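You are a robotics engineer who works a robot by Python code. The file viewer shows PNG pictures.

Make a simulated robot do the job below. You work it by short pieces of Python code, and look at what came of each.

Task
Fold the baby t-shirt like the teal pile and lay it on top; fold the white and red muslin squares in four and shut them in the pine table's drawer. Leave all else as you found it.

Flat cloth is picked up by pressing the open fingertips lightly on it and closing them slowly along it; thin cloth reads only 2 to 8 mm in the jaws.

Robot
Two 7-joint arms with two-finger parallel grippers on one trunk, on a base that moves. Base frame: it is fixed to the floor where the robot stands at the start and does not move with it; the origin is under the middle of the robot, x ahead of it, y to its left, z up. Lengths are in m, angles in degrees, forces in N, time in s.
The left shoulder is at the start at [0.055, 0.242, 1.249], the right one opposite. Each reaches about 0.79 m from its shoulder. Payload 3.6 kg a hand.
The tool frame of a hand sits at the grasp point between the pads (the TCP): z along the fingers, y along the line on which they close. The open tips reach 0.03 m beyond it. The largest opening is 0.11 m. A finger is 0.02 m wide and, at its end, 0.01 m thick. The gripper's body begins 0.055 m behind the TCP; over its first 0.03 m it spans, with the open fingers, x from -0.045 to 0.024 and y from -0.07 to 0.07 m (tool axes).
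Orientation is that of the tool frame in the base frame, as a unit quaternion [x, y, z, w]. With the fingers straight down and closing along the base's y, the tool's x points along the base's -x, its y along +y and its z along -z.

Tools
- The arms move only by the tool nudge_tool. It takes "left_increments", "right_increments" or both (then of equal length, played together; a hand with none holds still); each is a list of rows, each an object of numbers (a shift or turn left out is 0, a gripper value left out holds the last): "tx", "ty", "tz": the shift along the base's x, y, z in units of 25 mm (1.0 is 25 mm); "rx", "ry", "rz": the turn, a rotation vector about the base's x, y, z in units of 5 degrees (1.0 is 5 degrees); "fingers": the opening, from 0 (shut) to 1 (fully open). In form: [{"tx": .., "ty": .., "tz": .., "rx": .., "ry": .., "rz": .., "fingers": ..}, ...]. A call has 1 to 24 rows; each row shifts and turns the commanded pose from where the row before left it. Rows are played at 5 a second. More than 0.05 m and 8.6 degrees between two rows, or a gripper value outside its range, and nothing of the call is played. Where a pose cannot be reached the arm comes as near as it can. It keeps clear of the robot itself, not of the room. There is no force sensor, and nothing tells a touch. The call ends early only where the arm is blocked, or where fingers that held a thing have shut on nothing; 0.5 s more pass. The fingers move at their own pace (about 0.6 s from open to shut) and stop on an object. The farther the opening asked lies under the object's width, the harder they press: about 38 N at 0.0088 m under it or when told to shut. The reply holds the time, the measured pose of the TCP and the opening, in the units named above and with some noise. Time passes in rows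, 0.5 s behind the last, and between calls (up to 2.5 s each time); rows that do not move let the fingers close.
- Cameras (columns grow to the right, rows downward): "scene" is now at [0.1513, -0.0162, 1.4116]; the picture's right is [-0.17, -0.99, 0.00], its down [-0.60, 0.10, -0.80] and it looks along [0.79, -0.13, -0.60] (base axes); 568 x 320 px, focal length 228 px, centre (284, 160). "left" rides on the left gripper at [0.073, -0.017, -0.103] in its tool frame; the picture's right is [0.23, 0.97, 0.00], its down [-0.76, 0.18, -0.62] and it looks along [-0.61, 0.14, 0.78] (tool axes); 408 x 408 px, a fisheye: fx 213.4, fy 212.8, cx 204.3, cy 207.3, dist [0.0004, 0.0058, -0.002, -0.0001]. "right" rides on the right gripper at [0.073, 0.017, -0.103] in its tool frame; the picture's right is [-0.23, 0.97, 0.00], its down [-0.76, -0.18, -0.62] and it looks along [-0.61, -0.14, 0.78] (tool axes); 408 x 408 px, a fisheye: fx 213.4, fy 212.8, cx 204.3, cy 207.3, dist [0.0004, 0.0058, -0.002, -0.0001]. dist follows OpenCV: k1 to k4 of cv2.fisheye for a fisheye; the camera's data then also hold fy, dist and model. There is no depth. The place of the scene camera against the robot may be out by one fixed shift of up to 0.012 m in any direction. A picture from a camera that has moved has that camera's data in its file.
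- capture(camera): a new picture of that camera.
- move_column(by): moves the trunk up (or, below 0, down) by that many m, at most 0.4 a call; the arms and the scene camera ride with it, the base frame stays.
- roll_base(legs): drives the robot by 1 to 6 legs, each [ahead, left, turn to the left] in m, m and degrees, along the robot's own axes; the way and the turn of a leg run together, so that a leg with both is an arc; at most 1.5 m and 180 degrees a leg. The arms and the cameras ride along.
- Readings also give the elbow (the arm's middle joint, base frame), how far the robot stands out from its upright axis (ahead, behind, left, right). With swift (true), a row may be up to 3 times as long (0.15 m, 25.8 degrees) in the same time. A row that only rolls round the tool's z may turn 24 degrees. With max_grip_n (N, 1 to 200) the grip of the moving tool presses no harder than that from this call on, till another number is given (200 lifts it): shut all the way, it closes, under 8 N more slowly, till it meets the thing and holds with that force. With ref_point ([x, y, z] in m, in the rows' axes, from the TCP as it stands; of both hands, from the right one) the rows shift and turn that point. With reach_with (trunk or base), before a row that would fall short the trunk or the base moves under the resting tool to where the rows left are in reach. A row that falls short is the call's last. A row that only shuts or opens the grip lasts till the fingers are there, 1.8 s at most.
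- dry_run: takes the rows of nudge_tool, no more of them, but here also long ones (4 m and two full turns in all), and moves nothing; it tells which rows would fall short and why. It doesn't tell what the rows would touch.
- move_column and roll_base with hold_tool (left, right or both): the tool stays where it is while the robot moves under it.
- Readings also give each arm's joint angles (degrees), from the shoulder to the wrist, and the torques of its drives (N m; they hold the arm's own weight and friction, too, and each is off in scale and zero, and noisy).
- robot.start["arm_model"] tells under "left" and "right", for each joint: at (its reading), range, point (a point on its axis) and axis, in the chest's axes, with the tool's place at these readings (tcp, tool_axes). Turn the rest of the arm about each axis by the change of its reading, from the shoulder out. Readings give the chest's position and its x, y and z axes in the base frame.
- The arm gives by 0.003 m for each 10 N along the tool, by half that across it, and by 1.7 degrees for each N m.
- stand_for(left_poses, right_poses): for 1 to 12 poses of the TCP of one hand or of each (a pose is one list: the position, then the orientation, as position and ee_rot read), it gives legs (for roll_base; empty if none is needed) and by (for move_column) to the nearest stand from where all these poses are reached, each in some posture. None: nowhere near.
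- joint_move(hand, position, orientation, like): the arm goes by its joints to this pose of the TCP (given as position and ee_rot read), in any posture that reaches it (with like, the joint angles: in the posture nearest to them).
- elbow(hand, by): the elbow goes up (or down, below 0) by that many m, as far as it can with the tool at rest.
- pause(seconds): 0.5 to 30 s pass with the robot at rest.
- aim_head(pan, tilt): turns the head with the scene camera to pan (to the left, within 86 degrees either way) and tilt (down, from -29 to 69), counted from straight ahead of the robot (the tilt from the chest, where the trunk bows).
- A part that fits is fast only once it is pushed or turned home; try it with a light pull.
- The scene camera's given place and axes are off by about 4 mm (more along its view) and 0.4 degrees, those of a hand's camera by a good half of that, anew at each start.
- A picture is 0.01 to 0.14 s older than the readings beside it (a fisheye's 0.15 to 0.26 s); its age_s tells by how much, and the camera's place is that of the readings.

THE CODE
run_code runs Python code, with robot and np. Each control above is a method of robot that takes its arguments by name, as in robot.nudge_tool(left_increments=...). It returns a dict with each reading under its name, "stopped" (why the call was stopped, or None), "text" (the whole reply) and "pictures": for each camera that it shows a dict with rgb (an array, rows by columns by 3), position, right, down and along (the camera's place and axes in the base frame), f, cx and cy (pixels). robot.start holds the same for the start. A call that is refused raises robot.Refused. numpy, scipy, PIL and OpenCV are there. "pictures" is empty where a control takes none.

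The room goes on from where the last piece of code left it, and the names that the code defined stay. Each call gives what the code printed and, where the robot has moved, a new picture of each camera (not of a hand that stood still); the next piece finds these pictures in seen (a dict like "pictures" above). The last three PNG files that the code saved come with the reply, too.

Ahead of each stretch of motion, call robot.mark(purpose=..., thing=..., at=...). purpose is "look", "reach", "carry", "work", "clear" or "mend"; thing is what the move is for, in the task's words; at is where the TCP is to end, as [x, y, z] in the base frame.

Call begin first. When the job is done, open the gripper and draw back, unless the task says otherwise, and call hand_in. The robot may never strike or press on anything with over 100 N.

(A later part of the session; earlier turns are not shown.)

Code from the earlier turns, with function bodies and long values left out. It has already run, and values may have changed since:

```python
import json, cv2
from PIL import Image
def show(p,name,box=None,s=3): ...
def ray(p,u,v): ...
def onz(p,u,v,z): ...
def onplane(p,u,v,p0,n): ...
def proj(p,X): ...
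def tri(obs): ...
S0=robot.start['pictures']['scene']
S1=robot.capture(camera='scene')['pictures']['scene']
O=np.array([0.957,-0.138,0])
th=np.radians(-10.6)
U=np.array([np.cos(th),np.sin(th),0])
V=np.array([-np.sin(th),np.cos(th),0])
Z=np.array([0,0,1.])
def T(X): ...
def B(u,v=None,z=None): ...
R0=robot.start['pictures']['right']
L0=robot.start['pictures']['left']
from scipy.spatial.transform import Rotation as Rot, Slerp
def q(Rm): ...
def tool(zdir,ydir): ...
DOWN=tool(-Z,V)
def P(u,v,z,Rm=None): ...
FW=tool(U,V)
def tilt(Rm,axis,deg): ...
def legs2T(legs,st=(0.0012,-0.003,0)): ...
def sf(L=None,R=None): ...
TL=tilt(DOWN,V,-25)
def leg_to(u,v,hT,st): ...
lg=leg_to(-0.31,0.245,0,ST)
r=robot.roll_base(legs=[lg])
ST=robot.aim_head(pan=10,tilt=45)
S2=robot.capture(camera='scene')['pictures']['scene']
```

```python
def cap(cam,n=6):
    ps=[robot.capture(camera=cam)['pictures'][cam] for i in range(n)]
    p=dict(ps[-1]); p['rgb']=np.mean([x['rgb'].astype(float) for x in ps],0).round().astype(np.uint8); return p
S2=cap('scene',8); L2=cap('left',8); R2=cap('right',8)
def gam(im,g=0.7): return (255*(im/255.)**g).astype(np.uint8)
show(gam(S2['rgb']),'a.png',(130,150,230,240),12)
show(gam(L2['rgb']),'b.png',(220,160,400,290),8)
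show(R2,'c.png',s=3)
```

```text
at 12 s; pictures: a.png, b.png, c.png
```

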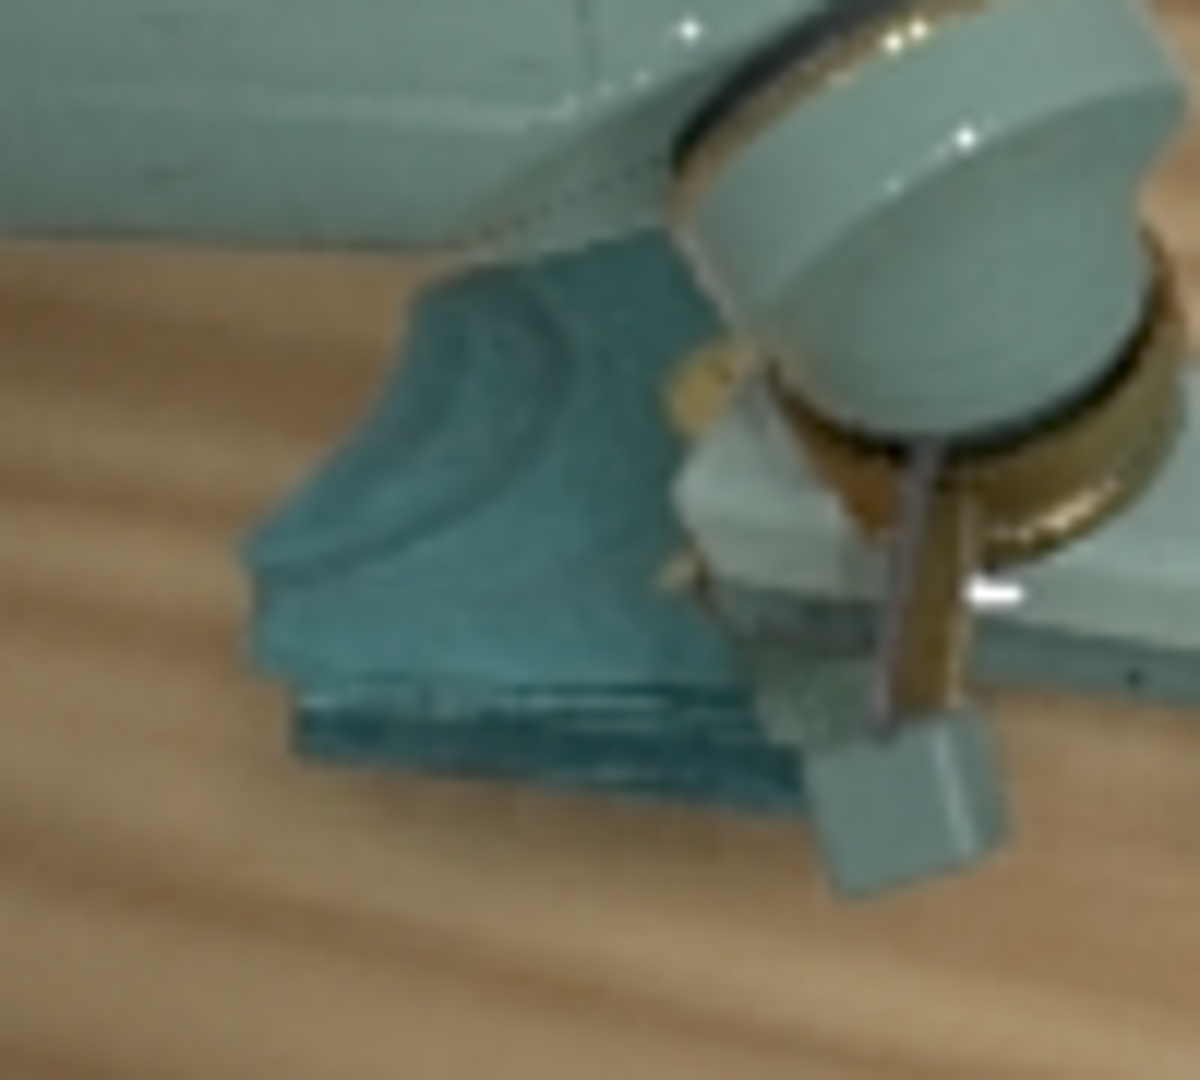

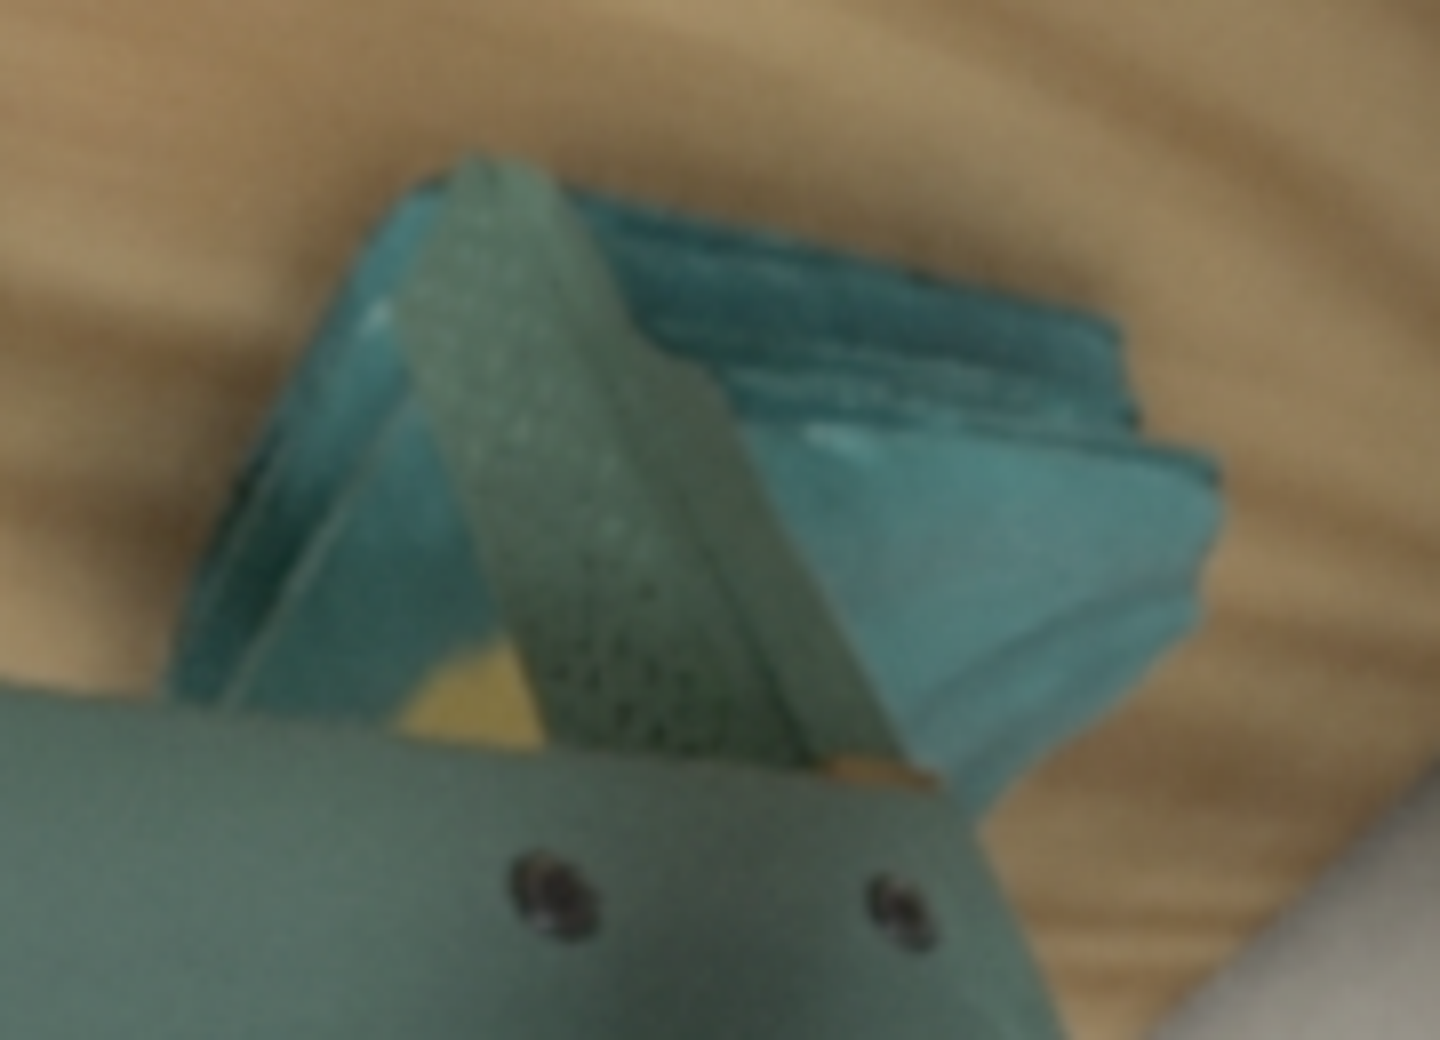

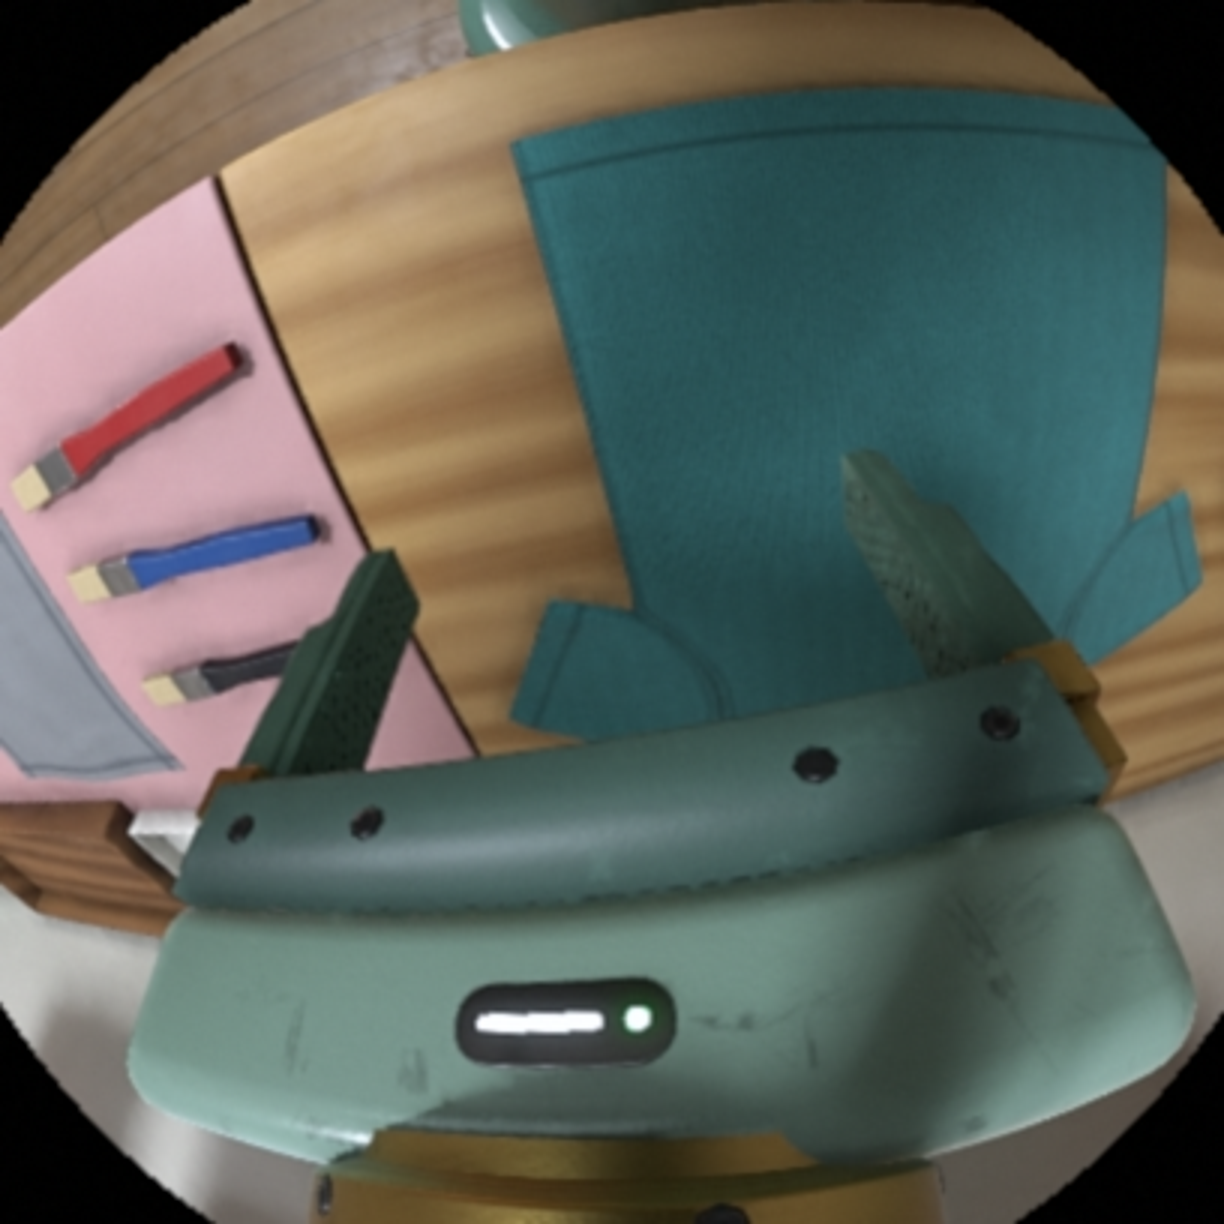

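```python
show(L2,'a.png',s=3)
def rect(p,z,ur=(-0.05,0.6),vr=(-0.05,0.9),res=0.001,grid=True,g=0.8):
    us=np.arange(ur[1],ur[0],-res); vs=np.arange(vr[1],vr[0],-res)
    uu,vv=np.meshgrid(us,vs,indexing='ij')
    X=O+uu.reshape(-1,1)*U+vv.reshape(-1,1)*V+z*Z
    px=proj(p,X).astype(np.float32)
    behind=((X-p['position'])@p['along'])<(-1 if 'dist' in p else 0.01); px[behind]=-10
    im=cv2.remap(gam(p['rgb'],g),px[:,0].reshape(uu.shape),px[:,1].reshape(uu.shape),cv2.INTER_CUBIC)
    if grid:
        ov=im.copy()
        for a in np.arange(np.ceil(ur[0]/0.05)*0.05,ur[1],0.05):
            y=int(round((ur[1]-a)/res)); cv2.line(ov,(0,y),(im.shape[1],y),(255,255,255),1)
        for a in np.arange(np.ceil(vr[0]/0.05)*0.05,vr[1],0.05):
            x=int(round((vr[1]-a)/res)); cv2.line(ov,(x,0),(x,im.shape[0]),(255,255,255),1)
        im=cv2.addWeighted(im,0.75,ov,0.25,0)
        for a in np.arange(np.ceil(ur[0]/0.05)*0.05,ur[1],0.05):
            y=int(round((ur[1]-a)/res)); cv2.putText(im,'%.2f'%a,(2,y-2),0,0.45,(255,255,0),1)
        for a in np.arange(np.ceil(vr[0]/0.05)*0.05,vr[1],0.05):
            x=int(round((vr[1]-a)/res)); cv2.putText(im,'%.2f'%a,(x-15,12),0,0.45,(255,255,0),1)
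    return im
def save(im,n): Image.fromarray(im).save(n)
F={'hemR':[(S0,768/3,485/3),(S1,1277/3,569/3),(S2,1097/3,955/3),(R2,512/3,143/3)],
   'hemL':[(S0,587/3,482/3),(S1,1090/3,482/3),(S2,744/3,882/3)],
   'slLlow':[(S2,757/3,659/3),(R2,1185/3,489/3),(L2,146.5,168.5)],
   'slLtip':[(S0,587/3,396/3),(R2,1203/3,582/3),(L2,175,221.5)],
   'slRtip':[(S0,826/3,397/3),(S1,1400/3,511/3),(R2,511/3,718/3)],
   'neckL':[(S0,690/3,371/3),(S2,908/3,550/3)],
   'neckR':[(S0,742/3,371/3),(S2,993/3,562/3)],
   'tabFR':[(S0,843/3,502/3),(S1,1362/3,637/3),(R2,220/3,175/3)],
   'tabFL':[(S0,150/3,494/3),(S1,798/3,355/3),(S2,30/3,788/3)],
   'tabBL':[(S0,365/3,335/3),(S1,968/3,288/3),(S2,415/3,399/3)],
   'rbl':[(S0,396/3,180/3),(S1,1059/3,163/3),(S2,436/3,231/3)],
   'rtl':[(S0,372/3,66/3),(S1,1082/3,64/3),(S2,370/3,12/3)],
   'wtl':[(S0,613/3,66/3),(S1,1325/3,85/3),(S2,876/3,35/3)],
   'wtr':[(S0,812/3,66/3),(S1,1620/3,108/3),(S2,1368/3,58/3)],
   'wbl':[(S0,621/3,175/3),(S1,1274/3,198/3),(S2,853/3,257/3)],
   'wbr':[(S0,810/3,184/3),(S1,1523/3,252/3),(S2,1243/3,303/3)],
   }
for k,o in F.items():
    X,e=tri(o); print(k,T(X),np.round(e,1))
save(rect(S2,0.75),'b.png')
save(np.vstack([rect(L2,0.75,ur=(-0.05,0.45)),rect(R2,0.75,ur=(-0.05,0.45))]),'c.png')
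```

```text
hemR [-0.0166  0.1056  0.7956] [0.9 1.5 0.7 9. ]
hemL [-0.0171  0.3758  0.7941] [0.6 0.6 0.2]
slLlow [0.1764 0.4097 0.7975] [3.  2.2 4.6]
slLtip [0.2508 0.4564 0.7928] [2.1 1.7 5.8]
slRtip [0.2251 0.0295 0.8071] [1.3 2.3 9.3]
neckL [0.3332 0.2923 0.7962] [0.9 1.6]
neckR [0.3334 0.196  0.7964] [0.6 1. ]
tabFR [-0.0515 -0.0049  0.7925] [0.6 2.8 9. ]
tabFL [-0.0542  1.0018  0.7921] [0.7 0.6 0.5]
tabBL [0.4998 1.0143 0.78  ] [1.  1.5 1.5]
rbl [0.3575 0.7331 1.1238] [0.7 0.2 0.7]
rtl [0.4011 0.7407 1.2774] [1.3 1.3 1.3]
wtl [0.3405 0.3416 1.2869] [0.3 2.4 3.5]
wtr [0.3381 0.052  1.2886] [0.5 1.9 2.1]
wbl [0.3397 0.3569 1.1383] [0.5 1.1 2.4]
wbr [0.3379 0.0604 1.1287] [0.6 1.6 2. ]
at 12 s; pictures: a.png, b.png, c.png
```

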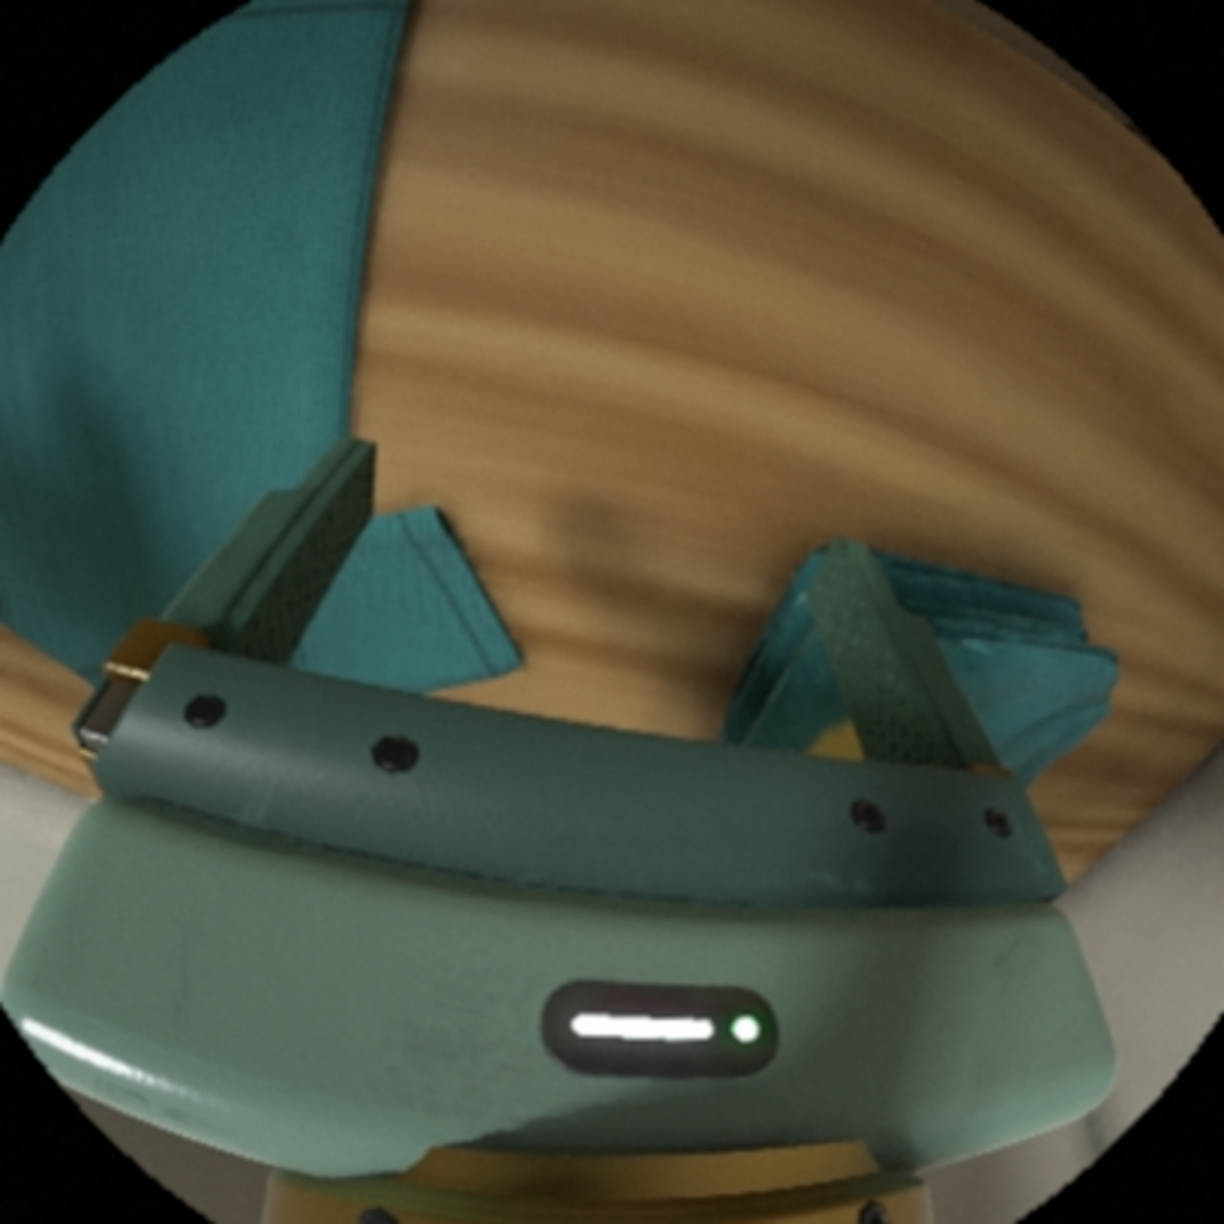

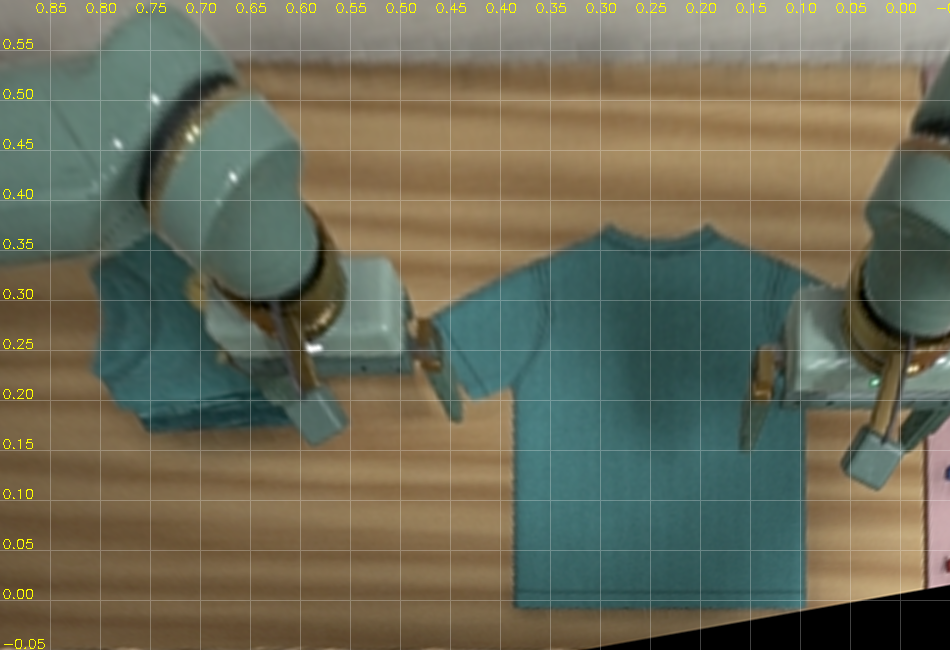

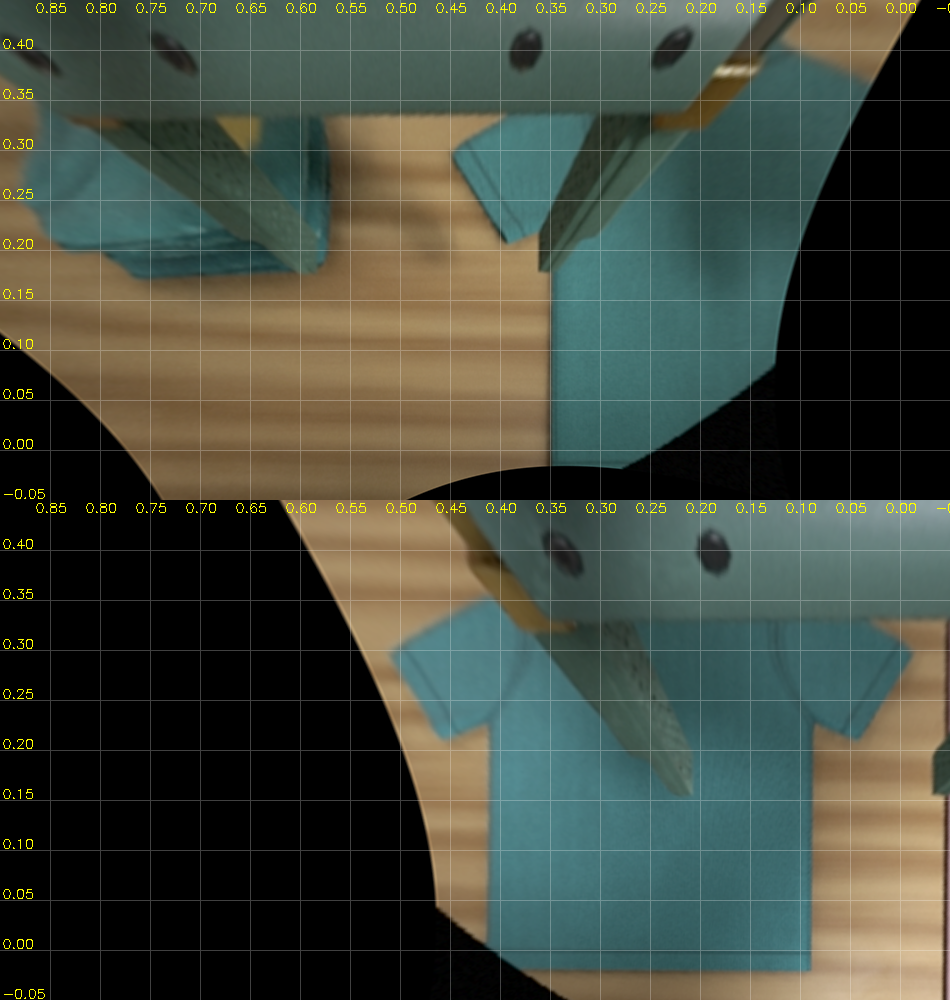

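```python
for k,o in F.items():
    o=[x for x in o if x[0] is not S0 and x[0] is not S1]
    if len(o)>1:
        X,e=tri(o); print(k,T(X),np.round(e,1))
X,e=tri([(R2,1185/3,489/3),(L2,437/3,506/3)]); print(T(X),e)
X,e=tri([(R2,1203/3,582/3),(L2,525/3,663/3)]); print(T(X),e)
for z in (0.785,0.79,0.795,0.8):
    print(z,T(onz(S2,1097/3,955/3,z)),T(onz(R2,512/3,143/3,z)),'|',T(onz(S2,757/3,659/3,z)),T(onz(R2,1185/3,489/3,z)),T(onz(L2,437/3,506/3,z)))
kw=dict(ur=(-0.1,0.45),vr=(-0.05,0.85))
save(rect(S2,0.792,**kw),'b.png')
save(np.vstack([rect(L2,0.792,**kw),rect(R2,0.792,**kw)]),'c.png')
```

```text
hemR [-0.0149  0.0976  0.7766] [1.9 3.3]
slLlow [0.1764 0.4097 0.7975] [3.  2.2 4.6]
slLtip [0.2503 0.4495 0.7983] [0.5 0.6]
[0.1774 0.4037 0.7988] [0.25229964706631175, 0.34456908647629836]
[0.2499 0.4494 0.7981] [0.27951287068023767, 0.37974620439078455]
0.785 [-0.0156  0.1034  0.785 ] [-0.0153  0.0952  0.785 ] | [0.18   0.4209 0.785 ] [0.1864 0.4196 0.785 ] [0.186 0.401 0.785]
0.79 [-0.0167  0.1047  0.79  ] [-0.0147  0.0958  0.79  ] | [0.1772 0.4196 0.79  ] [0.183  0.4138 0.79  ] [0.1831 0.402  0.79  ]
0.795 [-0.0179  0.106   0.795 ] [-0.0141  0.0964  0.795 ] | [0.1745 0.4184 0.795 ] [0.1795 0.4079 0.795 ] [0.1801 0.403  0.795 ]
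0.8 [-0.019   0.1073  0.8   ] [-0.0136  0.0971  0.8   ] | [0.1717 0.4171 0.8   ] [0.1761 0.4021 0.8   ] [0.1771 0.4039 0.8   ]
at 12 s; pictures: b.png, c.png
```

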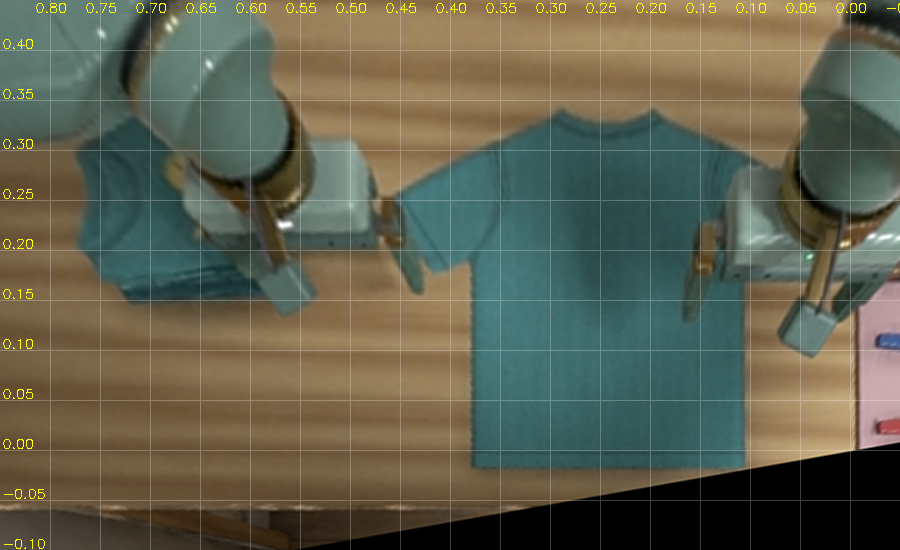

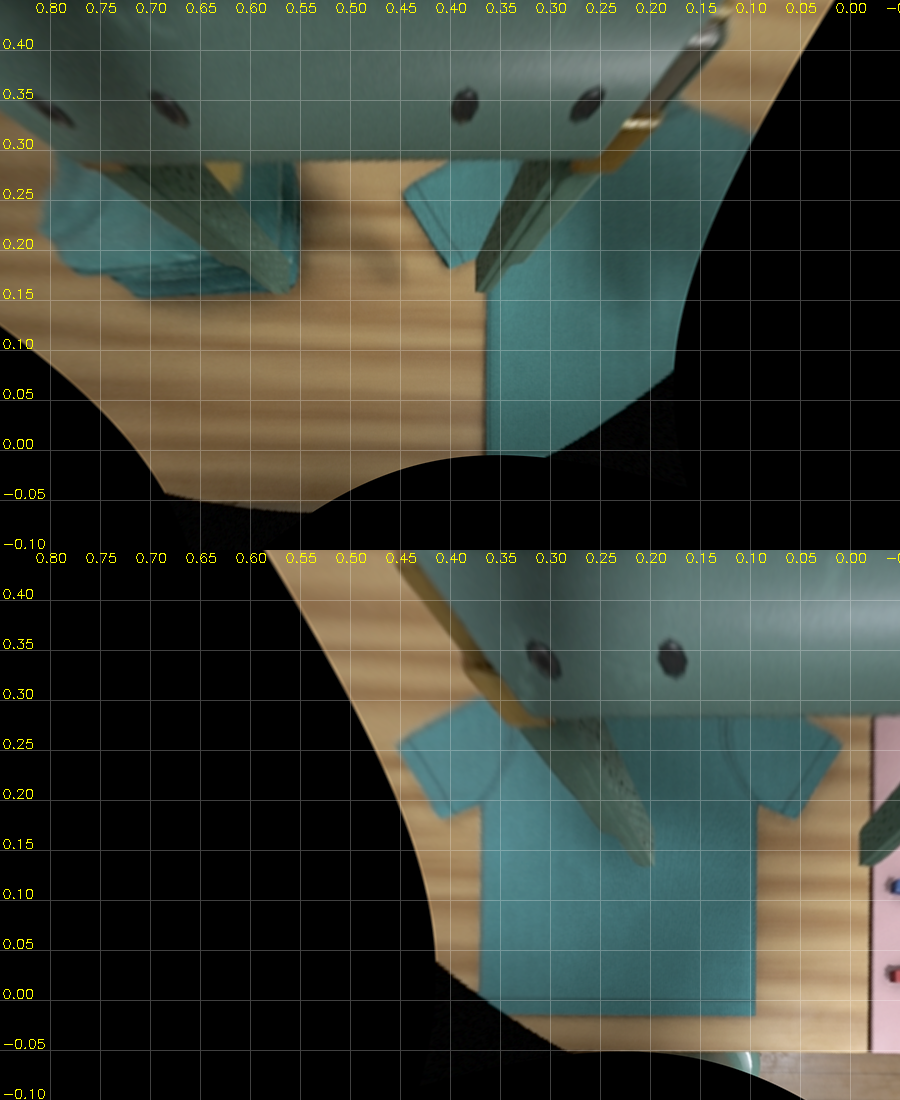

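```python
def pose(st,h): return np.array(st[h+'_position']),Rot.from_quat(st[h+'_ee_rot']).as_matrix()
def tips(st,h):
    p,Rm=pose(st,h); g=st[h+'_finger_gap']/2
    return [p+Rm@np.array([x,s*y,0.03]) for s in (1,-1) for x in (-.01,.01) for y in (g,g+0.01)]
def overlay(p,pts,box,s):
    im=np.array(Image.fromarray(gam(p['rgb'])).crop(box).resize(((box[2]-box[0])*s,(box[3]-box[1])*s),Image.BICUBIC))
    for x,y in proj(p,np.array(pts)):
        cv2.circle(im,(int((x-box[0])*s),int((y-box[1])*s)),3,(255,0,0),-1)
    return im
save(overlay(S2,tips(ST,'left')+tips(ST,'right'),(180,170,430,280),6),'a.png')
save(np.vstack([overlay(L2,tips(ST,'left'),(80,130,330,230),6),overlay(R2,tips(ST,'right'),(80,130,330,230),6)]),'b.png')
```

```text
at 12 s; pictures: a.png, b.png
```

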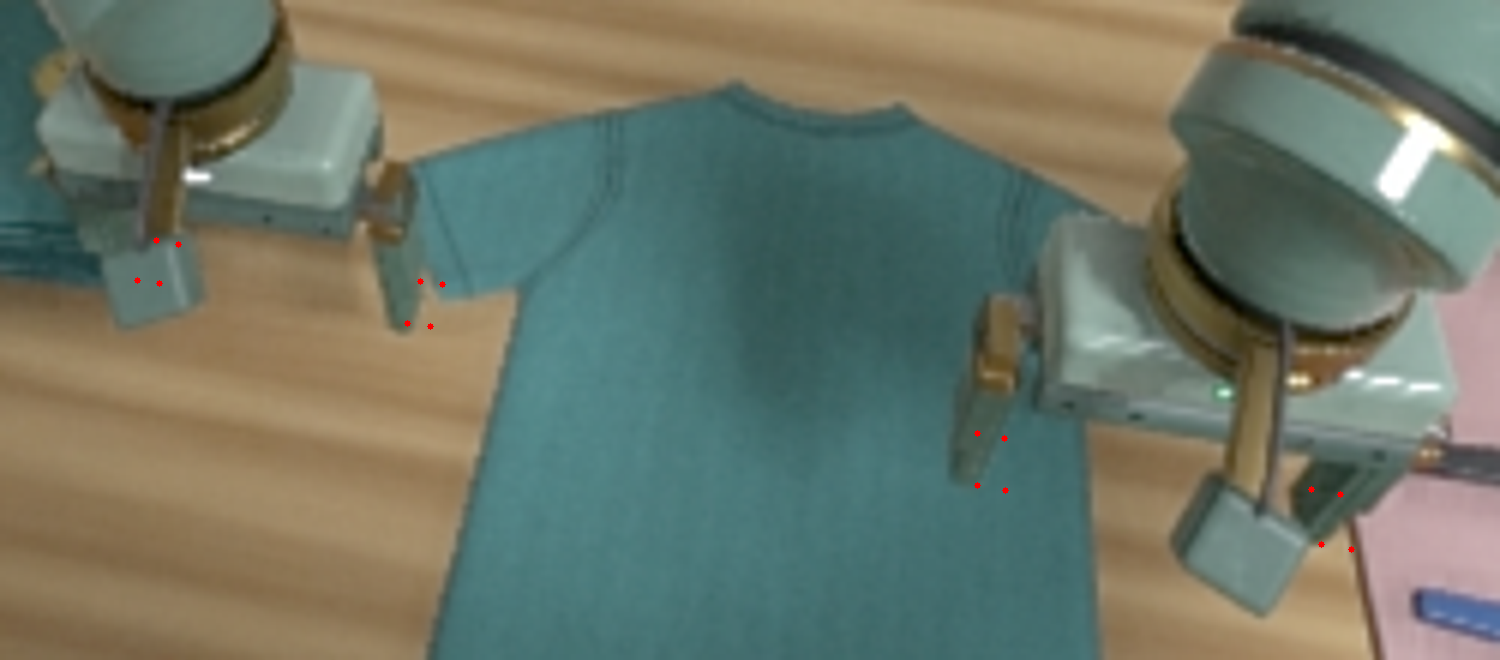

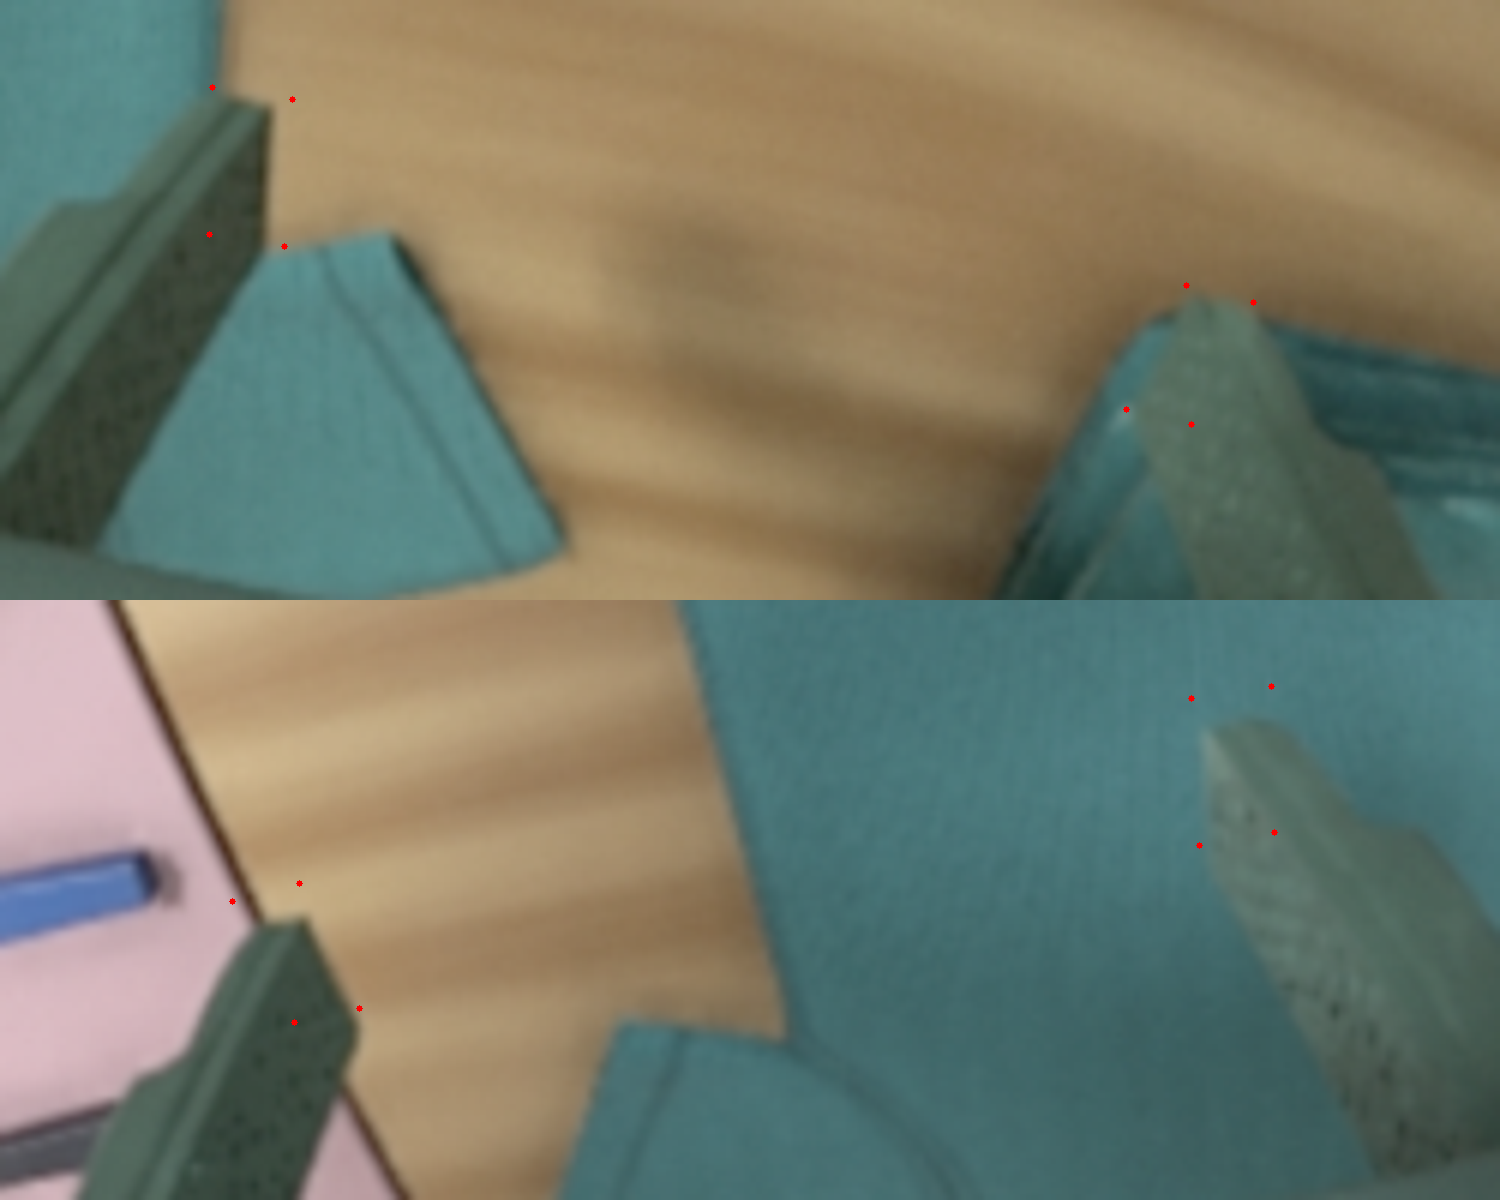

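```python
SOFF=np.array([0.003,-0.011,0.0])
def fix(p,st=None):
    st=st or ST
    if 'dist' in p or p.get('fixed'): return p
    h=np.radians(st['robot x, y, heading'][2]); Rz=Rot.from_rotvec([0,0,h]).as_matrix()
    p=dict(p); p['position']=np.array(p['position'])+Rz@SOFF; p['fixed']=True; return p
S0f=fix(S0,robot.start); S1f=fix(S1,robot.start); S2f=fix(S2)
for k,o in {'cornerNL':[(L2,372.5,218.1),(S2f,151.25,205)],'neckN':[(L2,369.75,237.5),(S2f,150.4,195.7)],
            'neckN2':[(L2,369.75,237.5),(S2f,150.4,195.7),(S0f,40+575/6,770/6)],
            'neckF':[(S2f,165,174.6),(S0f,40+650/6,705/6),(S1f,1018/3,325/3)],
            'botNL':[(L2,220+1118/8,160+322/8),(S2f,130+295/12,150+755/12)]}.items():
    X,e=tri(o); print(k,T(X),np.round(e,1))
for n,(u,v) in dict(a=(575,770),b=(650,705),c=(825,707),d=(760,780)).items(): print(' ',n,T(onz(S0f,40+u/6,v/6,.84)))

# ---- motion helpers (table frame) ----
RT=np.stack([U,V,Z],1)
CMD={}
def sync(st,hands=('left','right'),g=True):
    for h in hands:
        p,Rm=pose(st,h)
        CMD[h]=[T(p),Rm,(CMD[h][2] if (h in CMD and not g) else min(1,st[h+'_finger_gap']/0.11))]
sync(ST)
def ori(yaw=0,pitch=0,roll=0):
    # yaw about z; pitch>0: fingers point away (along the yawed u); roll>0: fingers point to the left (yawed v)
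    Rm=tilt(DOWN,U,roll); Rm=tilt(Rm,V,-pitch); return tilt(Rm,Z,yaw)
def at_tip(tip,Rm): return np.array(tip,float)-RT.T@Rm[:,2]*0.03
def tip_of(st,h):
    p,Rm=pose(st,h); return T(p+0.03*Rm[:,2])
def rows_of(h,seq):
    p,Rm,g=CMD[h]; out=[]
    for p2,R2_,g2 in seq:
        d=RT@(np.array(p2)-p)/0.025; rv=np.degrees(Rot.from_matrix(R2_@Rm.T).as_rotvec())/5
        out.append(dict(tx=float(d[0]),ty=float(d[1]),tz=float(d[2]),rx=float(rv[0]),ry=float(rv[1]),rz=float(rv[2]),fingers=float(np.clip(g2,0,1))))
        p,Rm,g=np.array(p2),R2_,g2
    return out
from scipy.interpolate import PchipInterpolator
def ease(t): return 0.35*t+0.65*(3*t*t-2*t**3)
def path(h,wps,n,ts=None,start=None,e=True):
    # wps: (tip position, rotation, fingers); a flowing path of the fingertip point in n rows
    p,Rm,g=start or CMD[h]
    Ps=[p+RT.T@Rm[:,2]*0.03]+[np.array(w[0],float) for w in wps]; Rs=[Rm]; Gs=[g]
    for w in wps:
        Rs.append(Rs[-1] if w[1] is None else w[1]); Gs.append(Gs[-1] if w[2] is None else w[2])
    if ts is None:
        L=[max(np.linalg.norm(Ps[i+1]-Ps[i])/0.05,np.degrees(Rot.from_matrix(Rs[i+1]@Rs[i].T).magnitude())/8.6,1e-3) for i in range(len(wps))]
        ts=np.cumsum(L)/np.sum(L)
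    ts=np.r_[0,ts]; f=PchipInterpolator(ts,np.array(Ps)); sl=Slerp(ts,Rot.from_matrix(Rs)); out=[]
    for i in range(1,n+1):
        t=min(ease(i/n) if e else i/n,ts[-1]); Rr=sl(t).as_matrix()
        out.append((at_tip(f(t),Rr),Rr,float(np.interp(t,ts,Gs))))
    return out
def report(st):
    for h in ('left','right'):
        p,Rm=pose(st,h)
        print(h,'tip',tip_of(st,h),'err',(T(p)-CMD[h][0])*1000,'ang %.1f'%np.degrees(Rot.from_matrix(Rm@CMD[h][1].T).magnitude()),'gap',st[h+'_finger_gap'],'elbow',T(st[h+'_elbow']))
        print('    q',st[h+'_joint angles'],'tau',st[h+'_joint torques'])
    print('t',st['time_s'],'chest',T(st['chest position']),'stopped:',st['stopped'])
def go(L=None,R=None,dry=False,quiet=False,**kw):
    global ST
    n=max(len(L or []),len(R or []))
    if L and len(L)<n: L=L+[L[-1]]*(n-len(L))
    if R and len(R)<n: R=R+[R[-1]]*(n-len(R))
    for k in range(0,n,24):
        a={}
        if L: a['left_increments']=rows_of('left',L[k:k+24])
        if R: a['right_increments']=rows_of('right',R[k:k+24])
        if dry:
            print('dry:',robot.dry_run(**a)['text'],'| max step',[ (round(max(np.linalg.norm([r['tx'],r['ty'],r['tz']]) for r in v)*25),round(max(np.linalg.norm([r['rx'],r['ry'],r['rz']]) for r in v)*5,1)) for v in a.values()]); return
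        ST=robot.nudge_tool(**a,**kw)
        if L: CMD['left']=list(L[k:k+24][-1])
        if R: CMD['right']=list(R[k:k+24][-1])
        if ST['stopped']: print('STOPPED',ST['text']); break
    if not quiet: report(ST)
    return ST
def mark(purpose,thing,tip,Rm=None):
    robot.mark(purpose=purpose,thing=thing,at=[float(x) for x in B(at_tip(tip,DOWN if Rm is None else Rm))])
ZT=0.795
for pit in (0,10,15,20):
    Rf=ori(pitch=pit)
    print(pit)
    go(path('left',[((0.225,0.425,ZT),Rf,.3),((0.225,0.3,ZT+.1),Rf,.3),((0.225,0.19,ZT),Rf,.3)],20),
       path('right',[((0.0,0.345,ZT),DOWN,.3),((0,0.3,ZT+.04),DOWN,.3),((0,0.26,ZT),DOWN,.3)],20),dry=True)
```

```text
cornerNL [0.1439 0.6894 0.8487] [0.5 0.3]
neckN [0.1696 0.7045 0.8559] [1.1 0.5]
neckN2 [0.1716 0.7096 0.8526] [1.3 0.7 0.4]
neckF [0.2371 0.6803 0.8727] [3.6 1.6 1.7]
botNL [0.1463 0.701  0.8019] [1.1 0.6]
  a [0.1941 0.7287 0.84  ]
  b [0.3142 0.7243 0.84  ]
  c [0.3131 0.5631 0.84  ]
  d [0.1802 0.5656 0.84  ]
0
dry: left hand would fall short: row 20 (row 20: joint 2 at its end (1 is at the shoulder); short by 0.004 m and 0.0 degrees; the last pose is in reach with the trunk moved by -0.1 m; with reach_with the robot looks for a place from which the rows are in reach) | max step [(37, np.float64(0.1)), (34, np.float64(0.0))]
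10
dry: every row is in reach | max step [(37, np.float64(1.9)), (34, np.float64(0.0))]
15
dry: every row is in reach | max step [(37, np.float64(2.8)), (34, np.float64(0.0))]
20
dry: every row is in reach | max step [(37, np.float64(3.8)), (34, np.float64(0.0))]
at 12 s; pictures: scene
```

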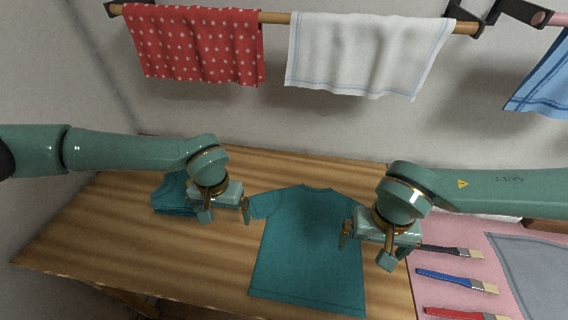

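```python
AM=robot.start['arm_model']
def fk(h,qd,st=None,chest=None):
    m=AM[h]; Rm=np.eye(3); t=np.zeros(3); pts=[]
    for i in range(7):
        p0=np.array(m['point'][i]); pts.append(Rm@p0+t)
        Ri=Rot.from_rotvec(np.array(m['axis'][i])*np.radians(qd[i]-m['at'][i])).as_matrix()
        t=Rm@(p0-Ri@p0)+t; Rm=Rm@Ri
    st=st or ST
    cp,C=(np.array(st['chest position']),np.array(st['chest axes']).T) if chest is None else chest
    return T(cp+C@(Rm@np.array(m['tcp'])+t)),C@Rm@np.array(m['tool_axes']).T,[T(cp+C@p) for p in pts]
from scipy.optimize import least_squares
def ik(h,p,Rm,q0=None,st=None,chest=None,w=2e-5):
    st=st or ST; q0=np.array(st[h+'_joint angles'] if q0 is None else q0,float); rg=np.array(AM[h]['range'])
    def res(qd):
        a,b,_=fk(h,qd,st,chest); return np.r_[a-p,0.2*Rot.from_matrix(b@Rm.T).as_rotvec(),w*(qd-q0)]
    s=least_squares(res,np.clip(q0,rg[:,0]+3.1,rg[:,1]-3.1),bounds=(rg[:,0]+3,rg[:,1]-3))
    return s.x,np.linalg.norm(s.fun[:6])
for h in ('left','right'):
    a,b,pts=fk(h,ST[h+'_joint angles']); print(a,T(ST[h+'_position']),np.round(b-pose(ST,h)[1],3).max(),pts[3],pts[5])
def chk(h,tip,Rm,**kw):
    qq,e=ik(h,at_tip(tip,Rm),Rm,**kw); pts=fk(h,qq,kw.get('st'),kw.get('chest'))[2]
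    print(h,np.round(tip,3),'err %.0fmm'%(e*1000),np.round(qq),'elb',np.round(pts[3],2),'wr',np.round(pts[5],2)); return qq
chk('left',(0.229,0.412,ZT),ori(32))
chk('left',(0.229,0.2,ZT+.01),ori(-32))
chk('left',(0.229,0.2,ZT+.01),tilt(ori(-32),V,-8))
chk('right',(0.0,0.345,ZT),ori(0))
chk('right',(0.229,0.052,ZT),ori(-32))
chk('right',(0.229,0.26,ZT+.01),ori(32))
chk('left',(0.0,0.12,ZT),ori(0))
go(path('left',[((0.229,0.412,ZT),ori(32),.3),((0.229,0.31,ZT+.09),ori(0,5),.3),((0.229,0.21,ZT+.012),tilt(ori(-32),V,-8),.3)],24),
   path('right',[((0.0,0.345,ZT),DOWN,.3),((0,0.31,ZT+.04),DOWN,.3),((0,0.28,ZT+.01),DOWN,.3)],24),dry=True)
```

```text
[0.1246 0.4609 0.9082] [0.1254 0.4603 0.9078] 0.003 [-0.0161  0.6957  1.1946] [0.1246 0.4618 1.0982]
[0.0855 0.1089 0.9319] [0.0863 0.1091 0.9319] -0.0 [ 0.0215 -0.1541  1.2213] [0.0865 0.1098 1.1219]
left [0.229 0.412 0.795] err 0mm [  73.   23.  -97.   66. -127.   80. -124.] elb [0.03 0.59 1.13] wr [0.23 0.41 1.02]
left [0.229 0.2   0.805] err 20mm [  85.  -14. -130.   45.  -90.   63. -169.] elb [0.04 0.4  1.18] wr [0.2  0.21 1.03]
left [0.229 0.2   0.805] err 0mm [  79.  -11. -114.   45. -114.   70. -169.] elb [0.04 0.41 1.15] wr [0.2  0.2  1.02]
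right [0.    0.345 0.795] err 0mm [  72.   -8. -111.   86. -138.   85. -103.] elb [0.03 0.08 1.12] wr [0.   0.34 1.02]
right [0.229 0.052 0.795] err 0mm [  77.   27. -104.   68. -119.   75. -124.] elb [ 0.03 -0.11  1.15] wr [0.23 0.05 1.02]
right [0.229 0.26  0.805] err 15mm [  87.   -8. -130.   51.  -90.   62. -169.] elb [0.05 0.07 1.18] wr [0.21 0.26 1.03]
left [0.    0.12  0.795] err 0mm [  66.  -12. -106.   78. -144.   91. -110.] elb [0.01 0.4  1.1 ] wr [-0.    0.12  1.02]
dry: every row is in reach | max step [(28, np.float64(5.3)), (27, np.float64(0.0))]
at 12 s; pictures: scene
```

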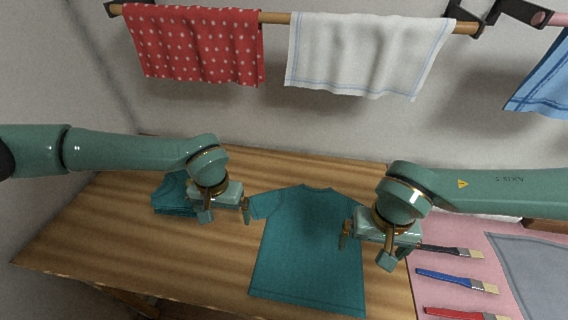

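```python
G=0.03/0.11
mark("reach","the baby t-shirt's left sleeve and hem corner",(0.229,0.412,0.798),ori(32))
go(path('left',[((0.215,0.42,0.85),ori(28),G),((0.229,0.412,0.818),ori(32),G)],12),
   path('right',[((0.01,0.32,0.86),DOWN,G),((0.002,0.347,0.818),DOWN,G)],12))
L3=cap('left');R3=cap('right');S3=fix(cap('scene'))
save(np.hstack([overlay(L3,tips(ST,'left'),(50,20,360,270),3),overlay(R3,tips(ST,'right'),(50,20,360,270),3)]),'a.png')
show(S3,'b.png')
```

```text
left tip [0.2289 0.4117 0.8187] err [-0.1321 -0.2735  0.7   ] ang 0.2 gap 0.031 elbow [0.0303 0.5947 1.145 ]
    q [75.7, 24.6, -97.2, 70.1, -126.3, 82.5, -122.9] tau [16.48, 1.23, 5.57, 0.93, -0.12, -0.04, 0.02]
right tip [0.0019 0.3469 0.8184] err [-0.2101  0.0516  0.4   ] ang 0.3 gap 0.031 elbow [0.0375 0.0771 1.1359]
    q [75.7, -8.0, -111.2, 88.6, -135.3, 86.1, -101.5] tau [11.95, -2.55, 6.59, 1.7, 0.01, 0.04, -0.15]
t 14.6 chest [-0.2655  0.2486  1.2507] stopped: None
at 15 s; pictures: scene, right, left, a.png, b.png
```

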